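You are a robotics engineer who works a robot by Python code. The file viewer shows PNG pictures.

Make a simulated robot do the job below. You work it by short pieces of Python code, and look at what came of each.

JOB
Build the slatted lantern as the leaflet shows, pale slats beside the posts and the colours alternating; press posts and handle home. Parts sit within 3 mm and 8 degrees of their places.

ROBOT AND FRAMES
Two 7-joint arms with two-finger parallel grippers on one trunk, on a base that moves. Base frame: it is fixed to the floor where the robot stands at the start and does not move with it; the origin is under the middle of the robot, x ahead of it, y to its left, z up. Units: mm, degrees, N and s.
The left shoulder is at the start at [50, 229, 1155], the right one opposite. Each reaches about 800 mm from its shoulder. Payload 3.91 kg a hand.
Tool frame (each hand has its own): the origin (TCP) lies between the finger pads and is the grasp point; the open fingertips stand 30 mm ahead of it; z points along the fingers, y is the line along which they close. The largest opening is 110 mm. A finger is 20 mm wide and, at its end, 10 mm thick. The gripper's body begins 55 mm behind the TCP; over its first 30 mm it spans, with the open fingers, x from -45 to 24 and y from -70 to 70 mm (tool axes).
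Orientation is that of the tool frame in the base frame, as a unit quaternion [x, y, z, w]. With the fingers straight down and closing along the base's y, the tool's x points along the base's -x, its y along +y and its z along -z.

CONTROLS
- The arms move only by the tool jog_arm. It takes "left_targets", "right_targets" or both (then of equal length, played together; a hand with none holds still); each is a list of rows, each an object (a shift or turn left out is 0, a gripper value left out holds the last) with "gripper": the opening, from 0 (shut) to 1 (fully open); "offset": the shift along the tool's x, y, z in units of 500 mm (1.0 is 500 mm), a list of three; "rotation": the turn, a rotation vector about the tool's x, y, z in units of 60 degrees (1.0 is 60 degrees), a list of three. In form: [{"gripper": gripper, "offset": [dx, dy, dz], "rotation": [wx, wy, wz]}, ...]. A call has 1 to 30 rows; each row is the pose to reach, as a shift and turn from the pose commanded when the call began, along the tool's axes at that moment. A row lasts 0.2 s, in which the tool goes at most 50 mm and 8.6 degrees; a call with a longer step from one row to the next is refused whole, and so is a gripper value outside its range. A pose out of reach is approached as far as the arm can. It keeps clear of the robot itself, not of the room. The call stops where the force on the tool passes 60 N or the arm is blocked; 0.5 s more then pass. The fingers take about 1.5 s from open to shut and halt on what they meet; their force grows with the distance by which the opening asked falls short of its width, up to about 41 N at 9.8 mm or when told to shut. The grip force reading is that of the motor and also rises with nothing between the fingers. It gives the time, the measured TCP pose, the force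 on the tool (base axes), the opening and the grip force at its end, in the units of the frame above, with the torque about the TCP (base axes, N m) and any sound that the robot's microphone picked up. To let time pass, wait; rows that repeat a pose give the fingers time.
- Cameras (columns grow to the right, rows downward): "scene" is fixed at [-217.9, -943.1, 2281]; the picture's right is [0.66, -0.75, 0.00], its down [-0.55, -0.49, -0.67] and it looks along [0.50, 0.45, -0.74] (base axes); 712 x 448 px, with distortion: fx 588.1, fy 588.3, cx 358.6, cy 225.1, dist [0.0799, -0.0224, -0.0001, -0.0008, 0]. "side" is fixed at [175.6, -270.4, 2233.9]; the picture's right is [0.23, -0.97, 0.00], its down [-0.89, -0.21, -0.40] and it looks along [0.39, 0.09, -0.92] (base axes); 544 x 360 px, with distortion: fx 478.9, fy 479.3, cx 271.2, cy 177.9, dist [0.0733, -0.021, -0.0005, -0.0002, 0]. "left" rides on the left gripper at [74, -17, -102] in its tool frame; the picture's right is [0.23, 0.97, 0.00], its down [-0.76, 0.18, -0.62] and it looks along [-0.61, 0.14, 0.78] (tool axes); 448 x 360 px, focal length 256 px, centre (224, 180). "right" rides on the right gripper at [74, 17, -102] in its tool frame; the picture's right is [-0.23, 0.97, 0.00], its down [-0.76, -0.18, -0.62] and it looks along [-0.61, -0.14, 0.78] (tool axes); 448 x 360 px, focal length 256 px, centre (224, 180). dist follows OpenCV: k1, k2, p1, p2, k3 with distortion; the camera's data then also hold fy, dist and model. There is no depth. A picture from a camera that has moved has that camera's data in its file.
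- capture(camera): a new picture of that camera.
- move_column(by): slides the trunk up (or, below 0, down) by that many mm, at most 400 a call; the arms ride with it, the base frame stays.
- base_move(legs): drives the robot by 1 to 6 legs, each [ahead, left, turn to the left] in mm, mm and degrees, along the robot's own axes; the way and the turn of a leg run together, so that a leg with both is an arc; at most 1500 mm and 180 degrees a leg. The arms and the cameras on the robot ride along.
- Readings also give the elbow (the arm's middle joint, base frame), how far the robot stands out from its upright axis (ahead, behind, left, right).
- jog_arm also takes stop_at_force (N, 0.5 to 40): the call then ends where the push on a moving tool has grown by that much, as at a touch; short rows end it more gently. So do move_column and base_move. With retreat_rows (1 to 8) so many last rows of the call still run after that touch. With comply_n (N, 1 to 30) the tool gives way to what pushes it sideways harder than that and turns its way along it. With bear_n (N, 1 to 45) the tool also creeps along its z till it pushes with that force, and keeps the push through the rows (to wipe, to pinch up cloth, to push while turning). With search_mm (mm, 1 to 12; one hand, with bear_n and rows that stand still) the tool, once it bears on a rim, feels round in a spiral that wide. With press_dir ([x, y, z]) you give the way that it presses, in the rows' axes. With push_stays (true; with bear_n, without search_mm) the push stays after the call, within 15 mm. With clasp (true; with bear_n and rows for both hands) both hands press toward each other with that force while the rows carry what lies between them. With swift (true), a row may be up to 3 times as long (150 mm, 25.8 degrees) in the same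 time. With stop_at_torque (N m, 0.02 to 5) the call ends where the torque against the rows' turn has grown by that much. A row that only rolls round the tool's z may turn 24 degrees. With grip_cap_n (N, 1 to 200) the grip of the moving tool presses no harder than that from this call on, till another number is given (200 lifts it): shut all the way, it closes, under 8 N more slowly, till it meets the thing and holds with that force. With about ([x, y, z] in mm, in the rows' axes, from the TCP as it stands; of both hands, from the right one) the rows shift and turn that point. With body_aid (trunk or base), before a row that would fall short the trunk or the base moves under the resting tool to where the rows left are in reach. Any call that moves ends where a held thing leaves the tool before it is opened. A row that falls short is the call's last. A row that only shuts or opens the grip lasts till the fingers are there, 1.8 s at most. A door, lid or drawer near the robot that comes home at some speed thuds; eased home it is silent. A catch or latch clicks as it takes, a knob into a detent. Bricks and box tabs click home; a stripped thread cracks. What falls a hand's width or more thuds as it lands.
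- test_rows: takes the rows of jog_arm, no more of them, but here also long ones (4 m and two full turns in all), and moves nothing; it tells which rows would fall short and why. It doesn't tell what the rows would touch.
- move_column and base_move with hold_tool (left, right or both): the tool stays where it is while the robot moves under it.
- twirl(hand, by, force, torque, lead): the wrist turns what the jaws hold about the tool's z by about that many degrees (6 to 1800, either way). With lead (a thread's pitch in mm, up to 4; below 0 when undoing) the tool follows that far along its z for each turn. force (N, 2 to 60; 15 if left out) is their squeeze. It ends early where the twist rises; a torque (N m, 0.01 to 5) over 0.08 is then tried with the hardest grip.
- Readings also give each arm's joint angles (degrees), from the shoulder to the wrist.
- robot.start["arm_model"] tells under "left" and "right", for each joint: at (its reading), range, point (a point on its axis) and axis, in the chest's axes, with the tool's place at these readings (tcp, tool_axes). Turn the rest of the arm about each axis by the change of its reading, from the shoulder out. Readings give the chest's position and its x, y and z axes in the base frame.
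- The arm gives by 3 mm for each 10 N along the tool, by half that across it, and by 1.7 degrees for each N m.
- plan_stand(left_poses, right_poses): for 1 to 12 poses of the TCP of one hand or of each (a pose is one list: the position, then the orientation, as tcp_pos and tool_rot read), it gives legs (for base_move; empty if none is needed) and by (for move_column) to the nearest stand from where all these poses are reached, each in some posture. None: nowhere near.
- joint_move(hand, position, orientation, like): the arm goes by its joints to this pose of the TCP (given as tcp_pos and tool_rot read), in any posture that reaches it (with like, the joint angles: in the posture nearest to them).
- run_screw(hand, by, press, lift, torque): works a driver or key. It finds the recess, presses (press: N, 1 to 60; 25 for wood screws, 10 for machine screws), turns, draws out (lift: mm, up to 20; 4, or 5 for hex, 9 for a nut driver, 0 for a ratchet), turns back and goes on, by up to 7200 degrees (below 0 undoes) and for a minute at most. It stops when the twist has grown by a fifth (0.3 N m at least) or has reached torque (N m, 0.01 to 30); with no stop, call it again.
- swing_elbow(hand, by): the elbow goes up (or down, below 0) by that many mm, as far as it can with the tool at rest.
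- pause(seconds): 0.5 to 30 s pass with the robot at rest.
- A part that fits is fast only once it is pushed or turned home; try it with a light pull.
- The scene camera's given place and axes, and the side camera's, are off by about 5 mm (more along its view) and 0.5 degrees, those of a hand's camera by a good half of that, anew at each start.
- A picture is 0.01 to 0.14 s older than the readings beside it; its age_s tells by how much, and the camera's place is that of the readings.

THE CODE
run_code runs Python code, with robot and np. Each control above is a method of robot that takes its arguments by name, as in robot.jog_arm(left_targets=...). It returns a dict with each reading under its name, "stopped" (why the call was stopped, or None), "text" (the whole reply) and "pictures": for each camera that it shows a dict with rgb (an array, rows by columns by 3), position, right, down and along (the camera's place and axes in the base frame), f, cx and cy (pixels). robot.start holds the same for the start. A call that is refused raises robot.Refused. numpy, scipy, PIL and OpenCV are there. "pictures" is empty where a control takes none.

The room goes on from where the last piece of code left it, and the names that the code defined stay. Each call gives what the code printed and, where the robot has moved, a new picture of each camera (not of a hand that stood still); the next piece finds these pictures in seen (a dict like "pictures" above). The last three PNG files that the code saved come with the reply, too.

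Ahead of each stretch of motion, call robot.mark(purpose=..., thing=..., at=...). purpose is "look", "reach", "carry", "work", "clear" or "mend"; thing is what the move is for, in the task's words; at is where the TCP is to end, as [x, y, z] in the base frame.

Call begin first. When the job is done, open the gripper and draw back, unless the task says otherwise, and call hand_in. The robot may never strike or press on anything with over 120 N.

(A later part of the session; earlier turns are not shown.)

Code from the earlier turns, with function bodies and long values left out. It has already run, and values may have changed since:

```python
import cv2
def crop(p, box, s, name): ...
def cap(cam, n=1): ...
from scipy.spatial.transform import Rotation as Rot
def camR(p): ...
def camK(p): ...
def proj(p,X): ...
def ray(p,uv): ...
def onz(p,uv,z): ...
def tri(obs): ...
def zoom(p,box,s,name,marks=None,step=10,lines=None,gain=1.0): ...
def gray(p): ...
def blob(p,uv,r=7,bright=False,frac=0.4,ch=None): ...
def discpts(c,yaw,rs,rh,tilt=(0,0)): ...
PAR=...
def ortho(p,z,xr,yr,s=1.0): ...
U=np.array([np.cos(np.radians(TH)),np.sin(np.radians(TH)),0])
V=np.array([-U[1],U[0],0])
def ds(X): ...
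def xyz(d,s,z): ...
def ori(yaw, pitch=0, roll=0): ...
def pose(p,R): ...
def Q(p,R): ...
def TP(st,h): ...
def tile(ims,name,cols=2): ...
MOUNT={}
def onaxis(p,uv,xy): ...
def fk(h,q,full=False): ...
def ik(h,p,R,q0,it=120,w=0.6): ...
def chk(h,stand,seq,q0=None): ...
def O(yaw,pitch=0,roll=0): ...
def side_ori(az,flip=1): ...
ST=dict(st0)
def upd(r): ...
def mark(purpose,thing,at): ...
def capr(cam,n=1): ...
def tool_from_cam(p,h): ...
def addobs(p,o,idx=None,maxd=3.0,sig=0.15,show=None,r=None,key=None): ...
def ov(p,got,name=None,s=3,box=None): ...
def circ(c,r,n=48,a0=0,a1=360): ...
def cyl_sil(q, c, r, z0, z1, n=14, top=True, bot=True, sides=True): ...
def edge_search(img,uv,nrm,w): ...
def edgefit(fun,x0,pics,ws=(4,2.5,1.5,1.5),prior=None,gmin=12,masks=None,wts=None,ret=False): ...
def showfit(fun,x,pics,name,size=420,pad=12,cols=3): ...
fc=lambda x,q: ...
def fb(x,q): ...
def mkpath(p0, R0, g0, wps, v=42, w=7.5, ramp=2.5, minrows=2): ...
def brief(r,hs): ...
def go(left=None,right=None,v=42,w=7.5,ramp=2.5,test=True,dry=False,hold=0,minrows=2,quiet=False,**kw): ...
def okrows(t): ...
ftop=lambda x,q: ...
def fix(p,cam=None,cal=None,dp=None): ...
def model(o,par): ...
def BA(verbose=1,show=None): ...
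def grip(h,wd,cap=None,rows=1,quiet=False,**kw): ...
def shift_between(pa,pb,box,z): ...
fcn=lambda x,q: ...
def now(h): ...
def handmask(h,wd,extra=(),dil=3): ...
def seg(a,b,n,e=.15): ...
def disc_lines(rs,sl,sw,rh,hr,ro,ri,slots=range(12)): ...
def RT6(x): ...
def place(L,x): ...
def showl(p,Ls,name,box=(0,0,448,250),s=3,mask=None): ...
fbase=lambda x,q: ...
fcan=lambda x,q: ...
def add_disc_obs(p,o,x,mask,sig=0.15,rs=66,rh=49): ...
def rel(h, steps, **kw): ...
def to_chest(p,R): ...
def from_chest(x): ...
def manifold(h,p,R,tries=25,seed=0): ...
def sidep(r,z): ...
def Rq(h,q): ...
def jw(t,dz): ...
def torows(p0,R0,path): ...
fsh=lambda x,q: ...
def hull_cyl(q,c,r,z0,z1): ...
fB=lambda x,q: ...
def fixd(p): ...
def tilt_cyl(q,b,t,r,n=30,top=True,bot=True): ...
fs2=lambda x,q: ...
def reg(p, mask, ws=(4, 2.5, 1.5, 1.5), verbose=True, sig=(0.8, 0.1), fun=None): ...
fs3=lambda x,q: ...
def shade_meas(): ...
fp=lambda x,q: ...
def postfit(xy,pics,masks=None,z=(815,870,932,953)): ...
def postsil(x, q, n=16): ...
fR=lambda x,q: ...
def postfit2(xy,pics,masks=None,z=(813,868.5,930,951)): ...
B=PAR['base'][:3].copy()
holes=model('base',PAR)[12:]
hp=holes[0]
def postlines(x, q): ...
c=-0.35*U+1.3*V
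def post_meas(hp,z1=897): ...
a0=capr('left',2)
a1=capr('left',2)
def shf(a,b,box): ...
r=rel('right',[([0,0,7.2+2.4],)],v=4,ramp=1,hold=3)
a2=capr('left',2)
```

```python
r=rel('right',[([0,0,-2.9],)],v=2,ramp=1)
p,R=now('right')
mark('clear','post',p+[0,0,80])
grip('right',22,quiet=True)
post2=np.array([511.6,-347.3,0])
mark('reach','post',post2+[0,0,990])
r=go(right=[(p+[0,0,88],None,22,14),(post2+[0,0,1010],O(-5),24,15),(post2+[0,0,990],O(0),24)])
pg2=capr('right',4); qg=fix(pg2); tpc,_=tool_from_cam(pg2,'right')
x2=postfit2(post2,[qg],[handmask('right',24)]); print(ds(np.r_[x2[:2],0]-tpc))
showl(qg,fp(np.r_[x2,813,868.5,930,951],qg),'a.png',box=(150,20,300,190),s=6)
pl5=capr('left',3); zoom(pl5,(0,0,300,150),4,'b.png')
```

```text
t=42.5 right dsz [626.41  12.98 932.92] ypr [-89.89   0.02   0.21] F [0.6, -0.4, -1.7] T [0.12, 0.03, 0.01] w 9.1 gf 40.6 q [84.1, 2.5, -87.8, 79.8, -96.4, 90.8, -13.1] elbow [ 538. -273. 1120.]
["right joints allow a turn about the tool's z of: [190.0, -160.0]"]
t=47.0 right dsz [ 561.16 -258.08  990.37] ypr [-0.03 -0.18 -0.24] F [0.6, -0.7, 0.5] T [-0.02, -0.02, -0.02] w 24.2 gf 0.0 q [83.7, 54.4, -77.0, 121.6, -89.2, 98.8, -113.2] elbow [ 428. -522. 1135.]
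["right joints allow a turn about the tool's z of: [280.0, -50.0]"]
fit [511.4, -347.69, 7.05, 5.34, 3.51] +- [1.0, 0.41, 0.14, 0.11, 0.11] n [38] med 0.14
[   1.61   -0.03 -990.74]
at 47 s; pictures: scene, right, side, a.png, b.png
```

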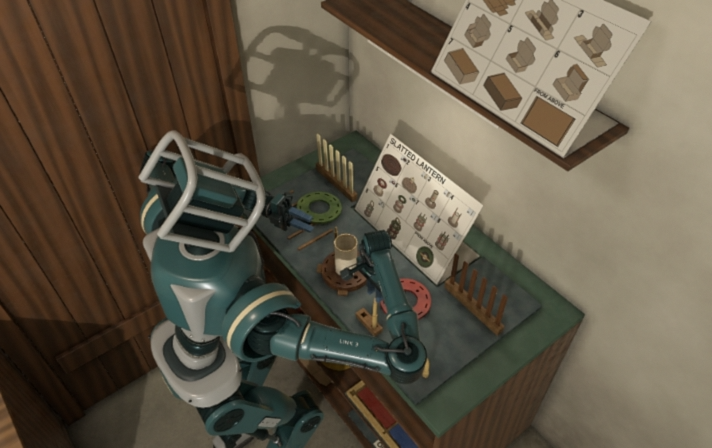

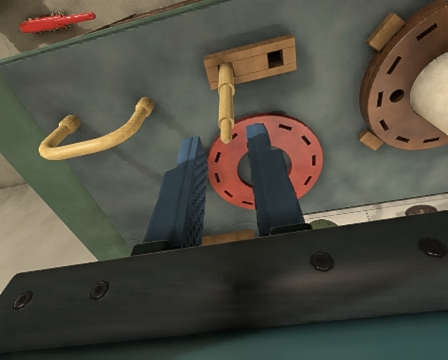

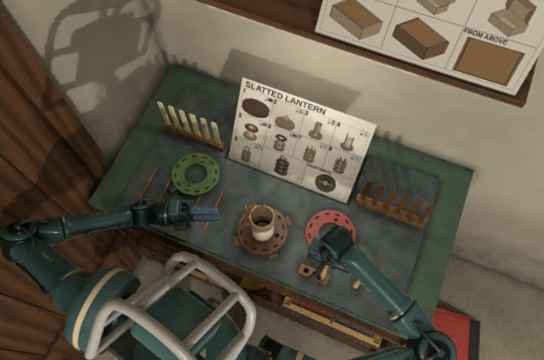

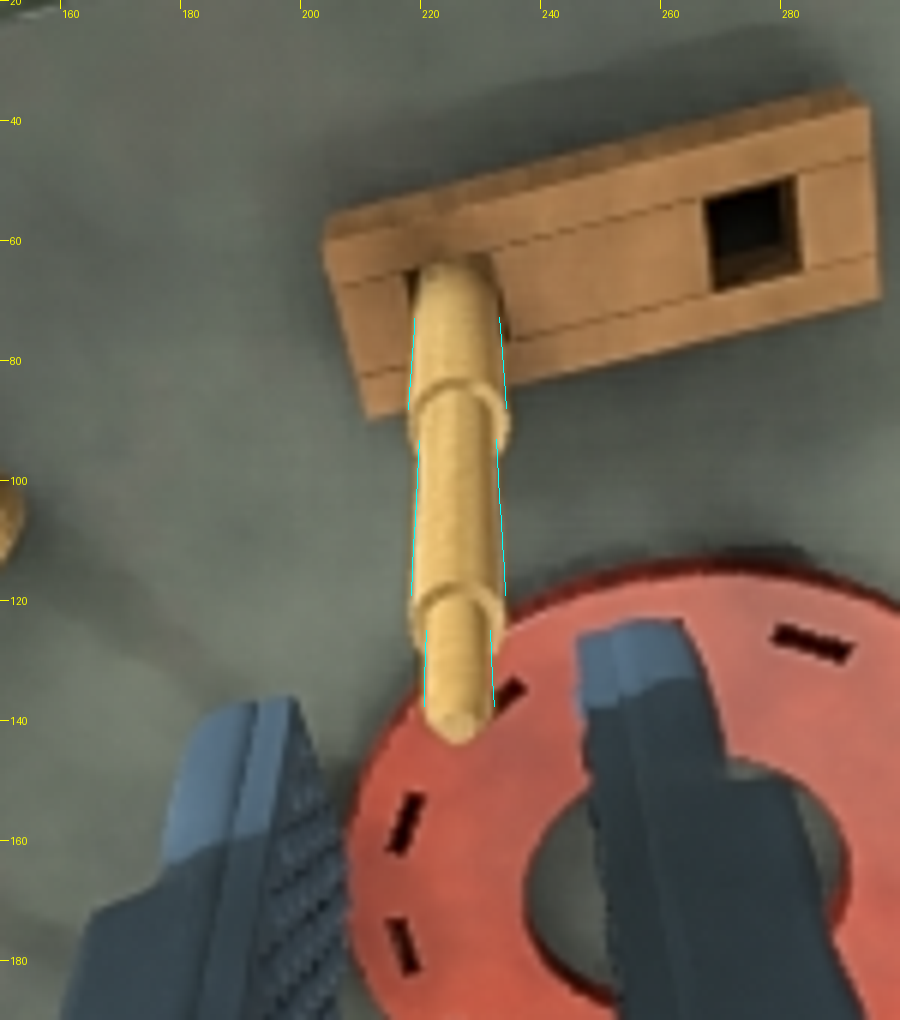

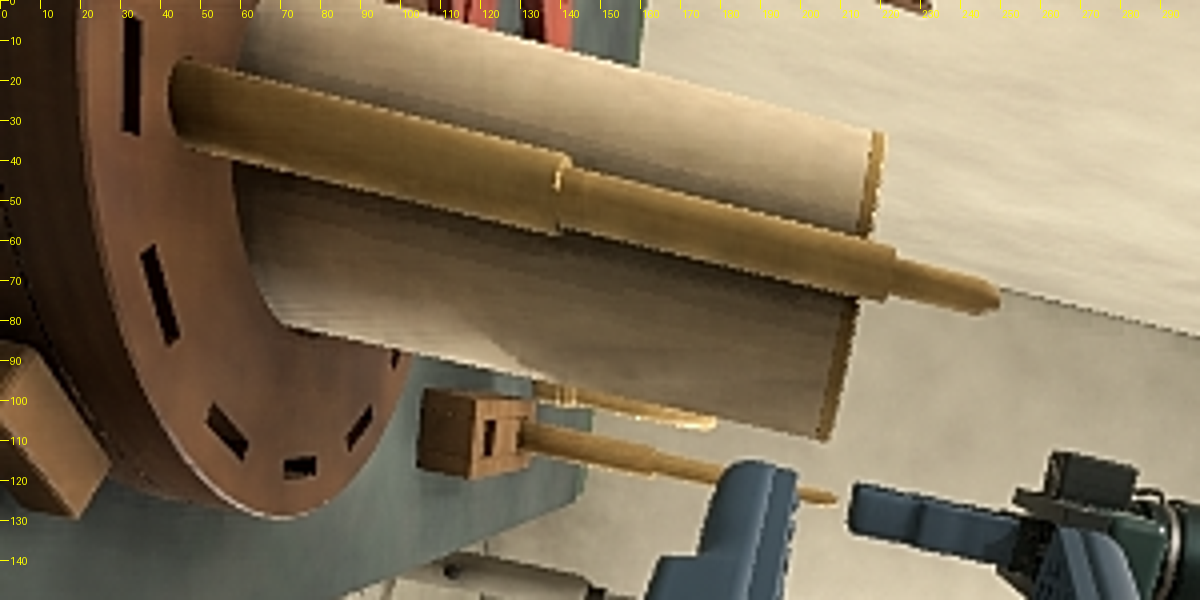

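```python
for uv,z in (((226.4,90.7),868.5),((226.3,125),930),((226.3,140.3),953.5)): print(ds(onz(qg,[uv],z)[0]-tpc))
ql=reg(pl5,handmask('left',36,[hull_cyl(fix(pl5),B,36,815,940),hull_cyl(fix(pl5),hp,8.5,817,900)]))
for nm,uv in dict(sh1=(141,48.5),sh2=(222.7,68),tip=(250,74.7)).items(): print(nm,onaxis(ql,uv,hp))
dl=onz(qg,[(226.3,125)],930)[0]-tpc
mark('reach','post',np.r_[(tpc+dl)[:2],962.5])
r=rel('right',[([dl[0],dl[1],962.5-tpc[2]],None,20)],v=20)
r=grip('right',0,200)
assert 3<ST['right_gripper_width']<8
ph2=capr('right',3); pl6=capr('left',3); tile([zoom(ph2,(180,40,280,190),5,None),zoom(pl6,(160,90,260,160),8,None)],'a.png')
```

```text
[   1.24    0.17 -122.24]
[  2.4   -0.31 -60.74]
[  0.57   0.06 -37.24]
fit [-0.31, 1.29, -0.28, 0.25, 0.05, -0.02] +- [0.38, 0.45, 0.51, 0.1, 0.1, 0.08] n [87] med 0.12
sh1 (np.float64(880.9313362443468), np.float64(0.5554081046719608), np.float64(0.866139510889907))
sh2 (np.float64(942.9440953335283), np.float64(0.9908417941478983), np.float64(0.845460874876278))
tip (np.float64(964.995464415837), np.float64(1.0158914626111726), np.float64(0.8546326080564599))
t=48.1 right dsz [ 563.95 -255.5   962.26] ypr [ 0.05 -0.08 -0.23] F [0.0, 0.1, 0.1] T [-0.02, 0.0, 0.01] w 20.0 gf 0.1 q [80.5, 54.3, -78.9, 121.3, -93.3, 95.9, -113.8] elbow [ 427. -519. 1123.]
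["right joints allow a turn about the tool's z of: [280.0, -50.0]"]
t=48.9 right dsz [ 563.98 -255.57  962.37] ypr [ 0.04 -0.09 -0.23] F [0.1, -0.3, 0.5] T [0.03, 0.01, 0.03] w 5.6 gf 40.7 q [80.5, 54.3, -78.9, 121.3, -93.3, 95.9, -113.8] elbow [ 427. -519. 1123.]
["right joints allow a turn about the tool's z of: [280.0, -50.0]"]
at 49 s; pictures: scene, right, side, a.png
```

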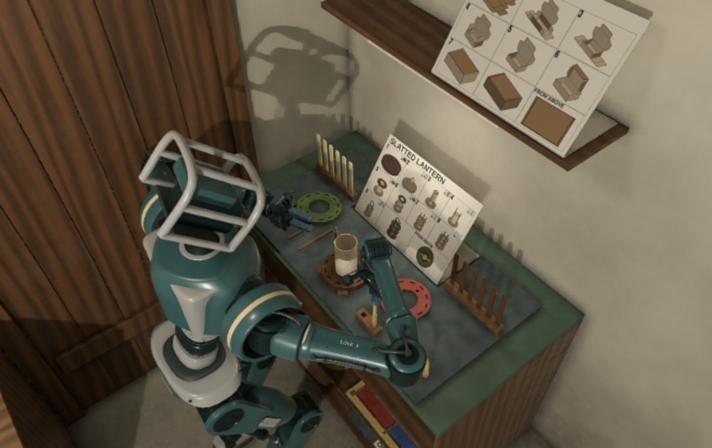

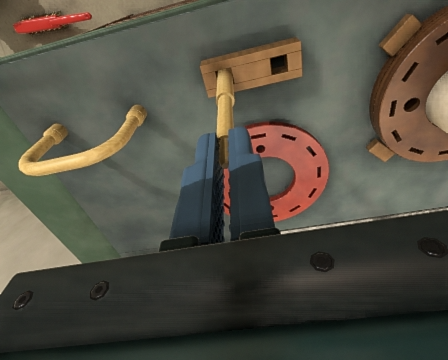

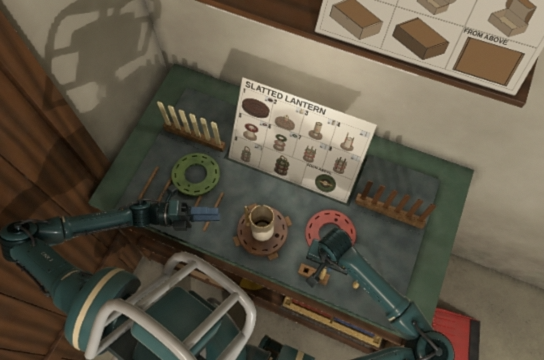

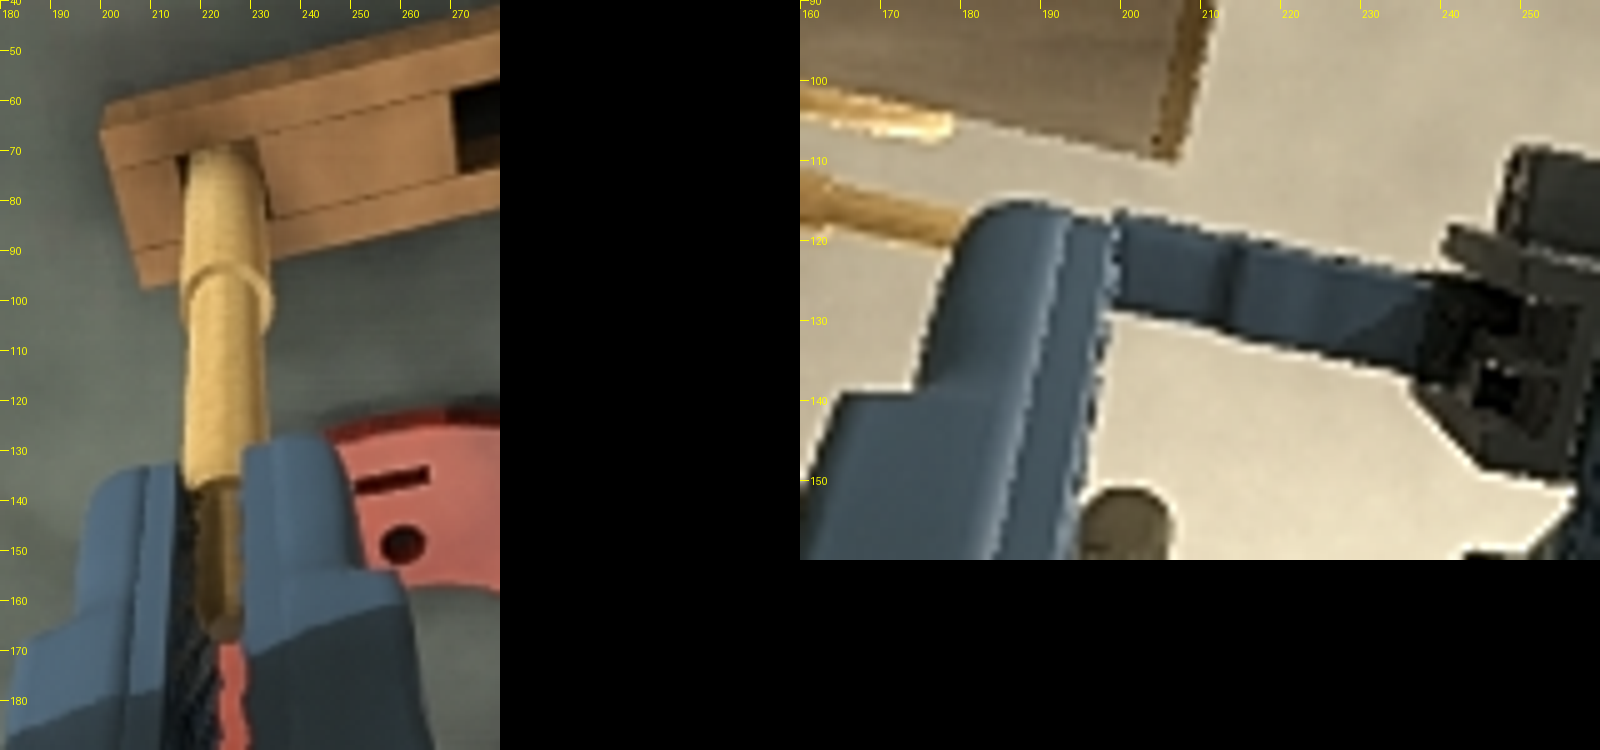

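```python
p,R=now('right'); zg=p[2]; hq=holes[1]
mark('carry','post',[hq[0],hq[1],zg+12])
r=go(right=[(p+[0,0,46],None,None,18),(np.r_[hq[:2],zg+42]-5*V,O(0),None,10),(np.r_[hq[:2],zg+28.5]-0.5*V,)],v=36)
def post_meas2(hp):
    a=capr('right',4); tp,tR=now('right')
    qR=reg(a,handmask('right',6,[hull_cyl(fix(a),B,36,817,940),hull_cyl(fix(a),hp,8.5,817,950),hull_cyl(fix(a),holes[0],8.5,817,966)]))
    tq,Rq_=tool_from_cam(a,'right'); zt=tq[2]+(qR['position'][2]-fix(a)['position'][2])
    z1=zt-(962.4-868.5); z0=z1-74.8
    def f(x,q):
        b=np.array([x[0],x[1],x[2]]); ax=np.array([x[3],x[4],1.]); s1=b+ax*74.8
        o=np.array(q['position'])-s1; az=np.degrees(np.arctan2(o[1],o[0]))
        return tilt_cyl(q,b,s1,x[5],n=24,top=False,bot=True)+[circ(s1,x[5],8,az-55,az+55)]+tilt_cyl(q,s1+ax*6,s1+ax*55,x[6],n=16,top=False,bot=False)
    x=edgefit(f,[hp[0],hp[1],z0,0,0,7.04,5.3],[qR],masks=[handmask('right',6,dil=1)],ws=(3,2,1.5,1.5),gmin=8,prior=([0,0,z0,0,0,7.04,5.3],[1e4,1e4,.7,.01,.01,.1,.15]))
    print('foot-hole (d,s,z)',ds(x[:3]-hp),'lean deg',np.degrees(ds([x[3],x[4],0])),'tcp-hole',ds(tp-hp))
    showl(qR,f(x,qR)+[circ(hp,7.2)],'a.png',box=(185,45,275,145),s=10); return x
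xp=post_meas2(hq)
```

```text
t=51.1 right dsz [626.71 -86.93 990.23] ypr [ 0.05 -0.26 -0.04] F [-0.4, 0.2, 0.1] T [0.01, -0.02, 0.0] w 5.6 gf 41.2 q [85.4, 19.8, -80.4, 95.0, -93.9, 98.4, -105.6] elbow [ 528. -368. 1137.]
["right joints allow a turn about the tool's z of: [280.0, -60.0]"]
fit [0.31, -0.81, 1.33, -0.03, -0.03, -0.0] +- [0.47, 0.57, 0.28, 0.11, 0.1, 0.07] n [64] med 0.13
fit [603.09, -190.94, 822.48, 0.0, -0.0, 6.96, 5.15] +- [0.27, 0.14, 0.72, 0.0, 0.0, 0.12, 0.08] n [63] med 0.13
foot-hole (d,s,z) [-0.41 -0.82  5.65] lean deg [ 0.16 -0.11  0.  ] tcp-hole [ -0.26  -0.6  173.41]
at 51 s; pictures: scene, right, side, a.png
```

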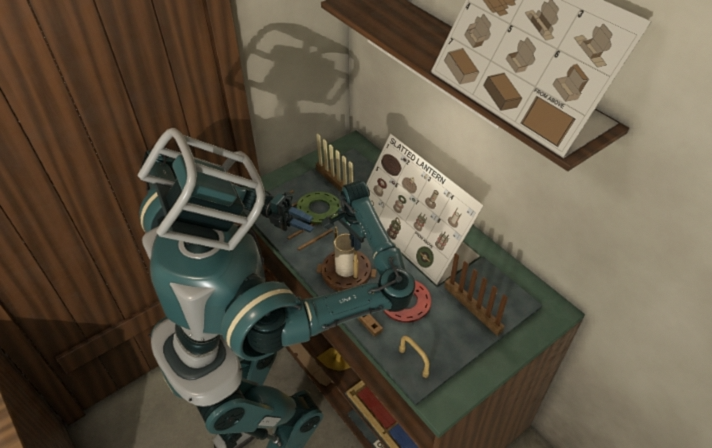

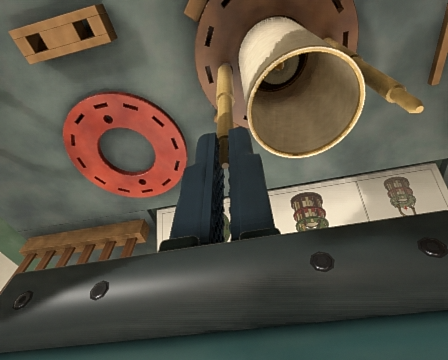

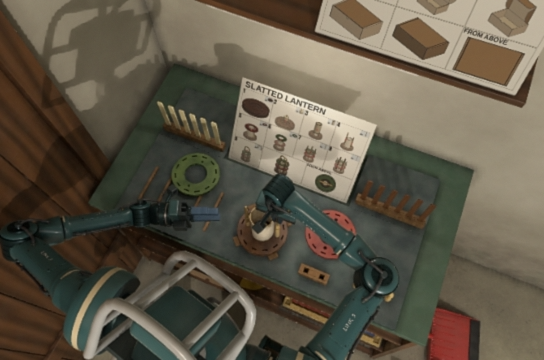

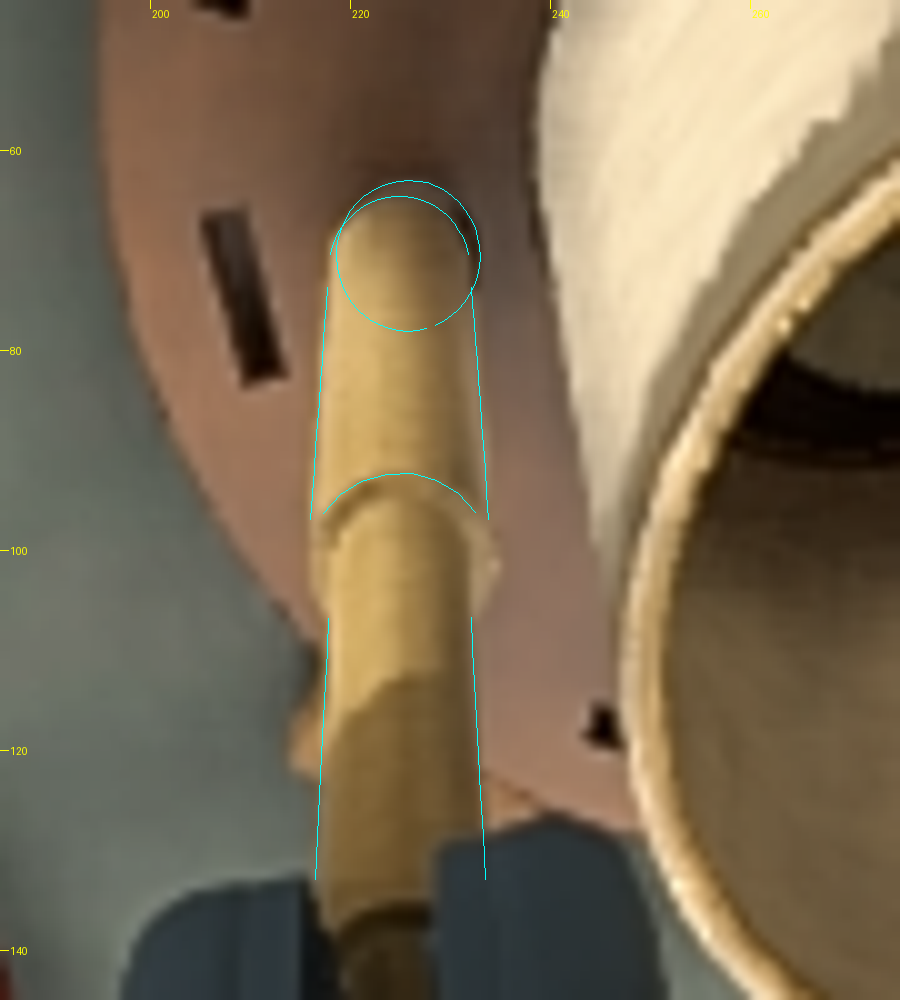

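```python
c=0.3*U+0.55*V
r=rel('right',[(c+[0,0,-2.5],),(c+[0,0,-24],)],v=4,ramp=1,stop_at_force=4)
```

```text
t=53.2 right dsz [627.48 -86.67 971.75] ypr [ 0.02 -0.21 -0.08] F [0.0, 0.2, 0.9] T [0.01, -0.04, 0.01] w 5.6 gf 41.1 q [83.8, 20.0, -81.6, 95.0, -95.5, 96.7, -105.8] elbow [ 527. -370. 1128.]
STOPPED stopped in row 8 (right hand): the force on the tool changed by as much as was asked; the commanded pose now lies on the row's line, as far along as the tool got
["right joints allow a turn about the tool's z of: [280.0, -60.0]", 'heard: snap', "stopped in row 8 (right hand): the force on the tool changed by as much as was asked; the commanded pose now lies on the row's line, as far along as the tool got"]
at 53 s; pictures: scene, right, side
```

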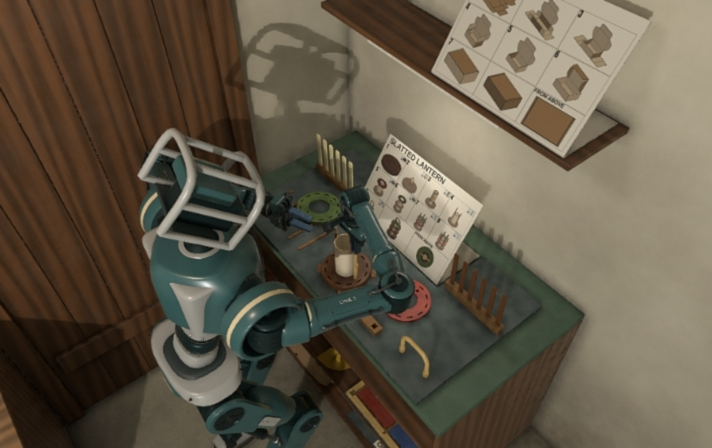

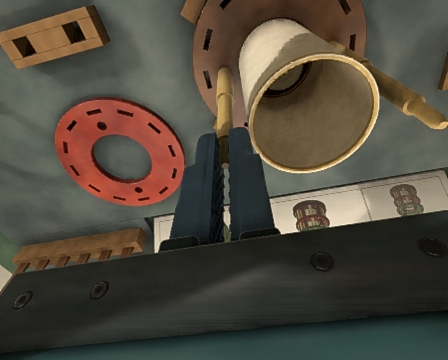

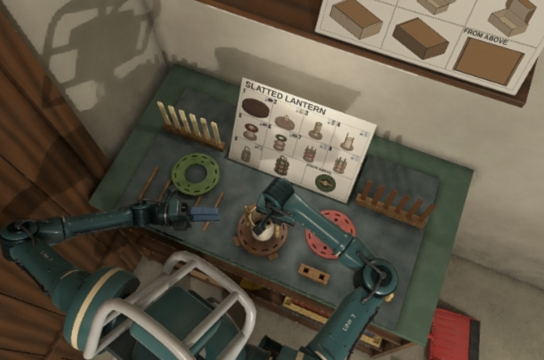

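```python
mark('work','post',now('right')[0])
r=rel('right',[([0,0,-8],)],v=4,ramp=1)
r=rel('right',[([0,0,9.6],)],v=4,ramp=1,hold=2); print(r.get('right_mean force'))
```

```text
t=54.0 right dsz [627.61 -86.78 972.43] ypr [ 0.02 -0.37  0.11] F [0.5, 0.6, 16.0] T [-0.04, 0.14, -0.05] w 5.6 gf 41.0 q [83.7, 20.1, -81.6, 95.1, -95.7, 96.5, -105.9] elbow [ 527. -370. 1128.]
["right joints allow a turn about the tool's z of: [280.0, -60.0]"]
t=55.3 right dsz [627.04 -88.17 972.03] ypr [-0.05 -0.18 -0.03] F [1.1, 0.6, -1.9] T [0.06, -0.04, -0.02] w 5.6 gf 40.8 q [83.8, 20.2, -81.6, 95.4, -95.5, 96.7, -105.7] elbow [ 524. -372. 1130.]
["right joints allow a turn about the tool's z of: [280.0, -60.0]"]
[0.55, 0.85, -2.69]
at 55 s; pictures: scene, side
```

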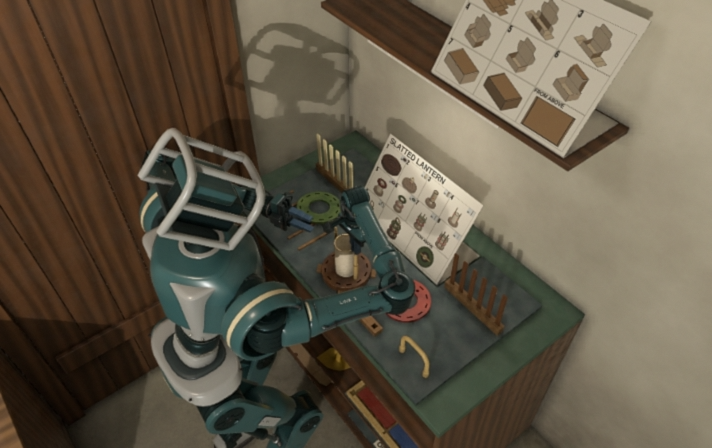

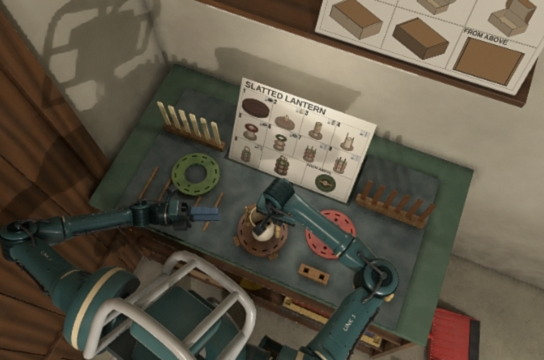

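```python
r=rel('right',[([0,0,-1.4],)],v=2,ramp=1,quiet=True)
p,R=now('right')
mark('clear','post',p+[0,0,35])
grip('right',18,quiet=True)
rp=PAR['red']; gR=rp[:3]-57.3*V
mark('reach','red ring',[gR[0],gR[1],875])
r=go(right=[(p+[0,0,36],None,18,12),(p+[0,0,40]-70*V+20*U,None,54,40),(np.r_[gR[:2],905],O(0),54,25),(np.r_[gR[:2],868],O(0),54)])
pr=capr('right',4); q=fix(pr); mg_=handmask('right',54); tpc,_=tool_from_cam(pr,'right')
def ringlines(x,q,hr=5.3,th=None):
    L=disc_lines(66,16.8,4.6,49,hr,x[6],x[7])
    t,R=RT6(x); o=R.inv().apply(np.array(q['position'])-t); az=np.degrees(np.arctan2(o[1],o[0])); D=np.hypot(o[0],o[1])
    if len(x)>8:
        if D>90: h=np.degrees(np.arccos(78/D))*.7; L.append(circ([0,0,-x[8]],x[6],14,az-h,az+h))
        L.append(circ([0,0,-x[8]],x[7],14,az+120,az+240))
    return place(L,x)
xr=edgefit(ringlines,[*rp[:4],0,0,77.6,37,8],[q],masks=[mg_])
showl(q,ringlines(xr,q),'a.png',box=(170,0,448,220),s=4.5,mask=mg_); print(ds(xr[:3]-tpc),tpc,now('right')[0])
```

```text
t=59.1 right dsz [ 701.93 -292.11  866.33] ypr [ 0.07  0.07 -0.03] F [0.7, -1.0, -0.4] T [-0.03, -0.01, -0.01] w 54.5 gf 0.1 q [73.5, 42.0, -83.5, 83.2, -101.6, 84.0, -139.0] elbow [ 463. -473. 1091.]
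["right joints allow a turn about the tool's z of: [330.0, -30.0]"]
Traceback (most recent call last):
  File "code52", line 17, in <module>
    xr=edgefit(ringlines,[*rp[:4],0,0,77.6,37,8],[q],masks=[mg_])
  File "code18", line 38, in edgefit
    s=least_squares(res,x,loss='cauchy',f_scale=1.0,x_scale='jac'); x=s.x
  File "code18", line 35, in res
    r=[(((proj(p,np.vstack(fun(x,p)))-e)*n).sum(1)[ok])/0.3*(1 if wts is None else wts[j]) for j,(p,(e,n,ok)) in enumerate(zip(pics,T))]
          ~~~~~~~~~~~~~~~~~~~~~~~~~~~^~
ValueError: operands could not be broadcast together with shapes (336,2) (322,2)
at 59 s; pictures: scene, right, side
```

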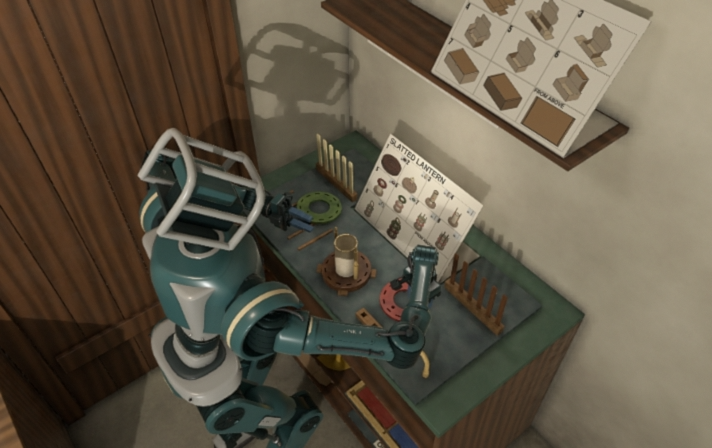

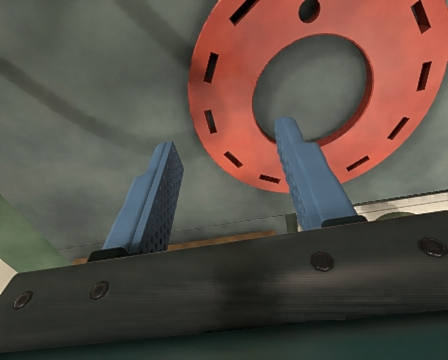

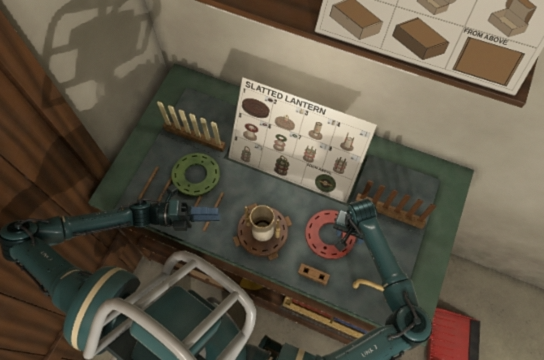

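```python
def ringlines(x,q,hr=5.3):
    L=disc_lines(66,16.8,4.6,49,hr,x[6],x[7])
    t,R=RT6(x); o=R.inv().apply(np.array(q['position'])-t); az=np.degrees(np.arctan2(o[1],o[0]))
    if len(x)>8: L.append(circ([0,0,-x[8]],x[7],14,az+130,az+230))
    return place(L,x)
xr=edgefit(ringlines,[*rp[:4],0,0,77.6,37,8],[q],masks=[mg_],ws=(3,2,1.5,1.5))
showl(q,ringlines(xr,q),'a.png',box=(170,0,448,220),s=4.5,mask=mg_); print(ds(xr[:3]-tpc),tpc,now('right')[0])
```

```text
fit [651.43, -350.15, 801.8, -9.88, 0.12, 0.05, 77.5, 37.39, 9.93] +- [0.04, 0.04, 0.08, 0.04, 0.07, 0.08, 0.07, 0.06, 0.19] n [202] med 0.1
[ -0.5   55.85 -64.06] [ 642.56 -405.29  865.86] [ 643.03 -405.64  866.33]
at 59 s; pictures: a.png
```

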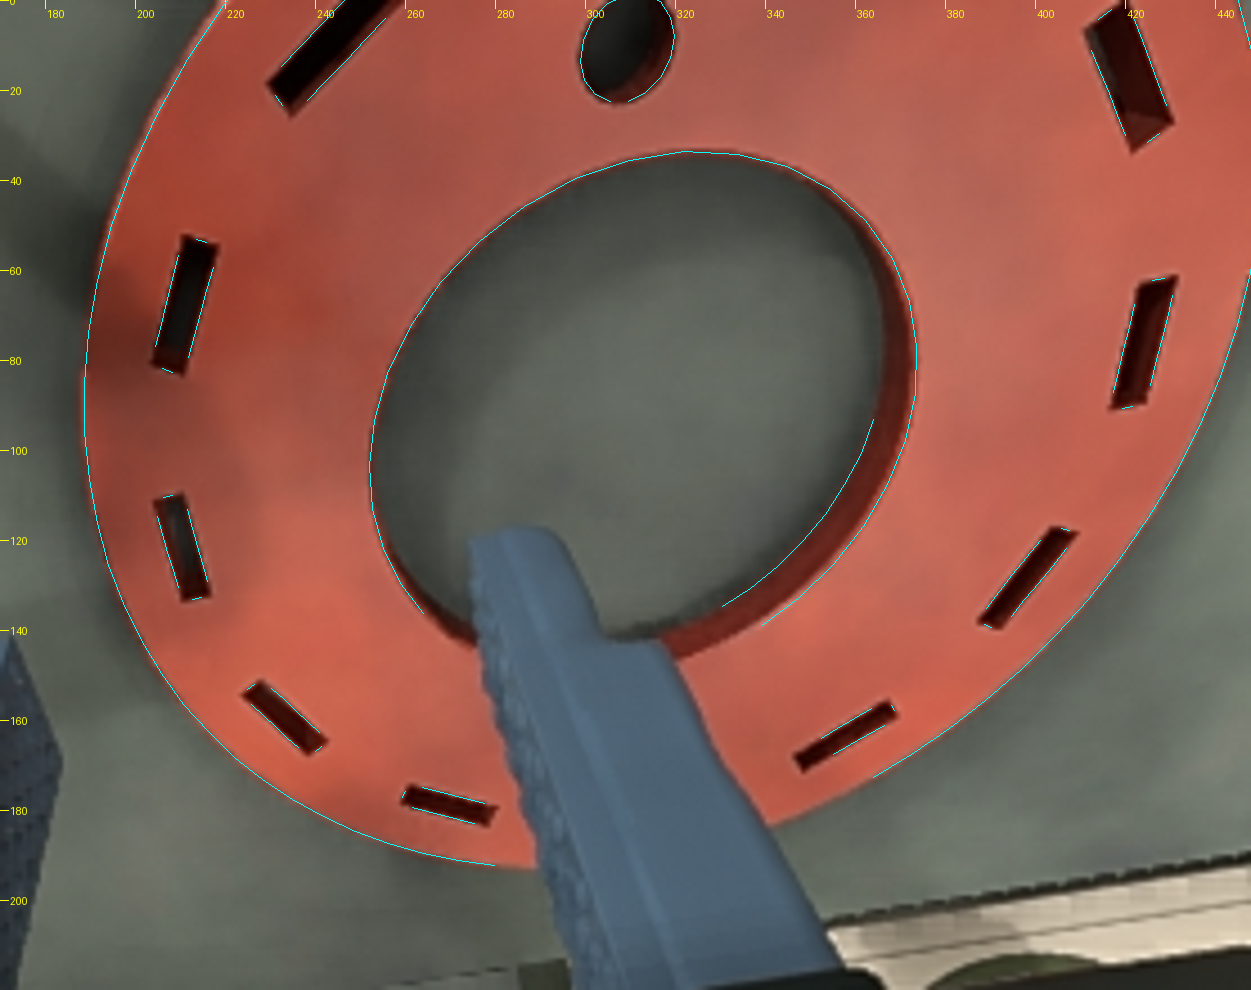

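```python
add_disc_obs(pr,'red',xr,mg_,0.3)
dl=xr[:3]-tpc-56.8*V
mark('reach','red ring',tpc+[dl[0],dl[1],-40.5])
r=rel('right',[([dl[0],dl[1],-12],None,54),([dl[0],dl[1],dl[2]+30-6.6],None,54)],v=14,ramp=1.5)
r=grip('right',0,200)
assert 36<ST['right_gripper_width']<44
pr2=capr('right',3); zoom(pr2,(150,0,448,240),4,'a.png')
```

```text
t=60.5 right dsz [ 700.66 -293.04  826.47] ypr [ 0.06 -0.08 -0.03] F [-0.2, -0.3, 0.5] T [-0.02, 0.02, 0.04] w 54.5 gf 0.0 q [69.9, 40.7, -84.8, 80.4, -103.8, 79.6, -139.9] elbow [ 461. -466. 1075.]
["right joints allow a turn about the tool's z of: [320.0, -30.0]"]
t=61.6 right dsz [ 701.29 -292.85  825.04] ypr [-0.06  0.36  0.32] F [-0.1, 0.3, -0.1] T [0.0, 0.06, -0.09] w 38.5 gf 40.6 q [69.8, 40.7, -84.6, 79.9, -103.3, 79.7, -140.4] elbow [ 461. -466. 1075.]
["right joints allow a turn about the tool's z of: [320.0, -30.0]"]
at 62 s; pictures: scene, right, side, a.png
```

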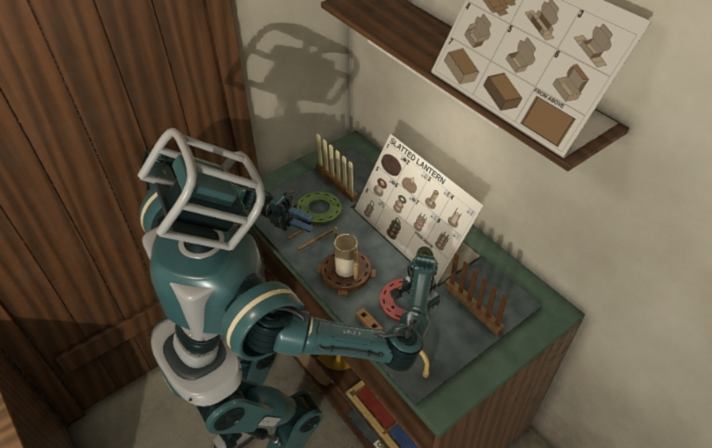

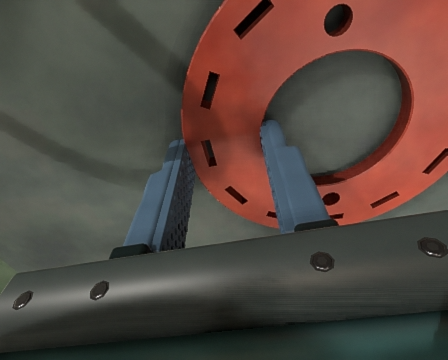

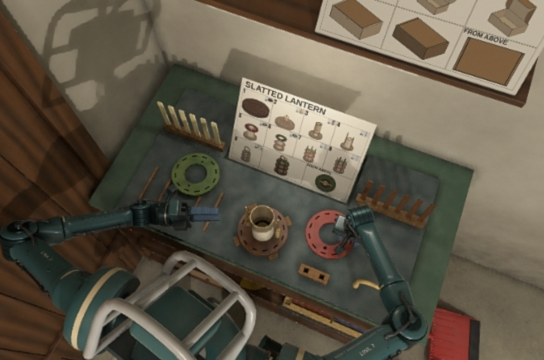

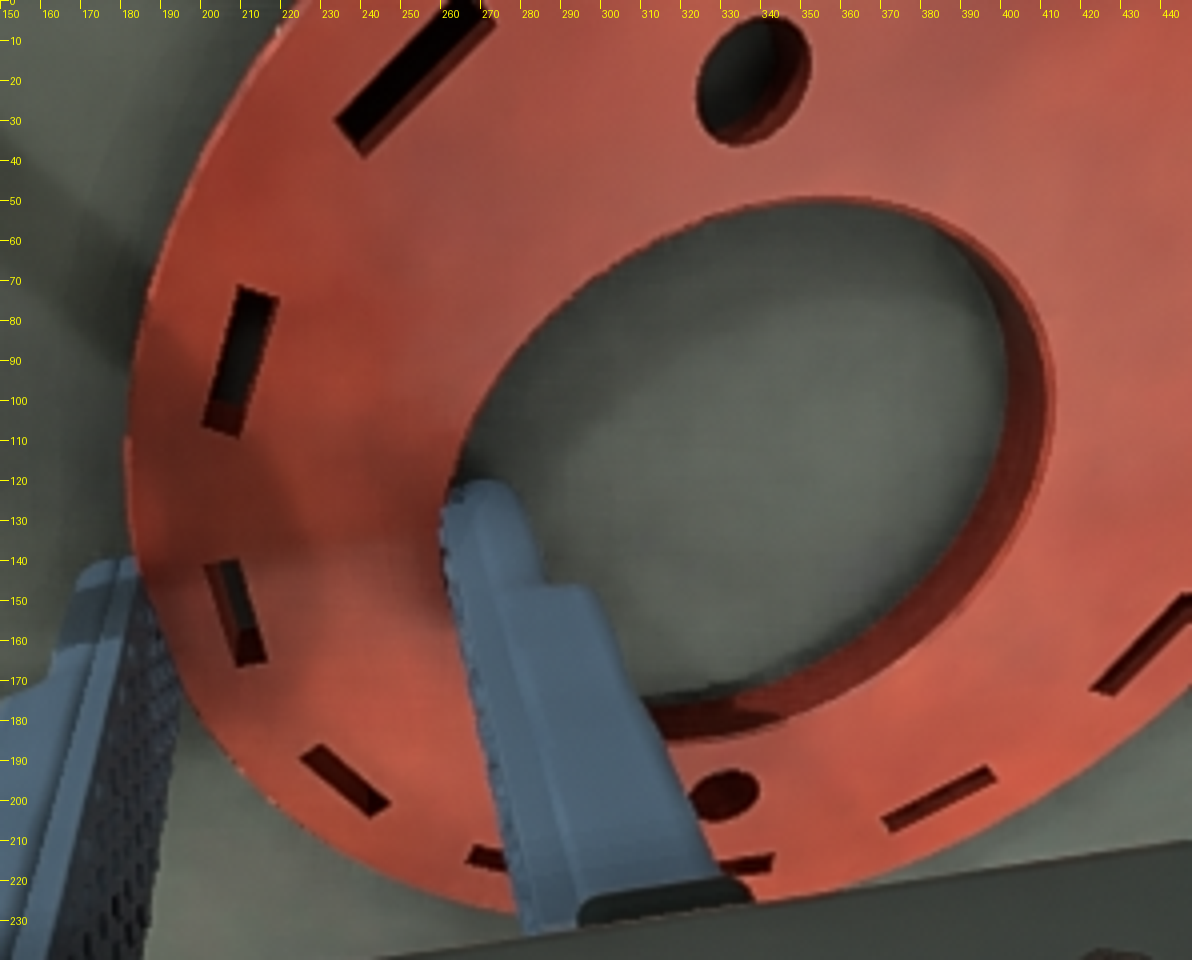

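```python
def toolpic(p):
    q=fix(MOUNT[p['cam']],p['cam']); q['rgb']=p['rgb']; q['cam']=p['cam']; return q
FLIP=Rot.from_quat([0,1,0,0])
def uppic(p):
    # picture in an 'upright tool' frame: origin TCP, z up, x ahead (away from the camera), y as the tool's y
    q=toolpic(p); M=FLIP.as_matrix()
    for k in('position','right','down','along'): q[k]=M@np.array(q[k])
    return q
def ringfit(p,x0,wd,hr=5.3,extra=(),name=None,ws=(4,2.5,1.5,1.5)):
    q=uppic(p); m=handmask(p['cam'],wd,extra)
    f=lambda x,q: place(disc_lines(66,16.8,4.6,49,hr,77.5,37.4),x)
    x=edgefit(f,x0,[q],masks=[m],ws=ws)
    if name: showl(q,f(x,q),name,mask=m)
    return x
xin=ringfit(pr2,[0,56.8,-23.5,0,0,0],38.5)
def ring_tcp(xin,c,yaw):
    # TCP pose that puts the ring's top centre at c, level, its holes along yaw (base frame)
    t,Rr=RT6(xin); Ru=Rot.from_euler('z',yaw,degrees=True)*Rr.inv()
    return np.array(c)-Ru.apply(t), Ru*FLIP
B=PAR['base'][:3].copy(); byaw=PAR['base'][3]
c0=xr[:3]; y0=xr[3]; y1=byaw-180
wp=[ring_tcp(xin,c0+[0,0,25],y0)+(None,10)]
for f_,zz,dy in ((0.0,900,-18),(0.12,975,-42),(0.5,995,-68),(0.92,992,-90)):
    c=c0+(B-c0)*f_; c[2]=zz; wp.append(ring_tcp(xin,c,y0+dy*(y0-y1)/90)+(None,40))
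wp.append(ring_tcp(xin,[B[0],B[1],979],y1))
mark('carry','red ring',ring_tcp(xin,[B[0],B[1],948],y1)[0])
r=go(right=wp,v=36,w=7)
pa_=capr('right',4); pb_=capr('left',4)
xin2=ringfit(pa_,xin,38.5,name='a.png'); zoom(pb_,(0,0,330,200),4,'b.png')
```

```text
fit [-0.25, 56.84, -24.22, -0.57, -0.27, -0.24] +- [0.04, 0.04, 0.08, 0.05, 0.06, 0.1] n [139] med 0.15
t=65.5 right dsz [ 569.64  -39.17 1002.09] ypr [-89.31   0.31   0.46] F [0.6, -0.4, -0.4] T [-0.01, 0.05, -0.02] w 38.5 gf 40.8 q [88.6, 14.0, -82.3, 101.8, -90.3, 97.2, -3.1] elbow [ 537. -338. 1154.]
["right joints allow a turn about the tool's z of: [170.0, -160.0]"]
fit [-0.16, 56.97, -24.34, -0.67, -0.37, -0.31] +- [0.05, 0.05, 0.08, 0.04, 0.07, 0.09] n [142] med 0.2
at 66 s; pictures: scene, right, side, a.png, b.png
```

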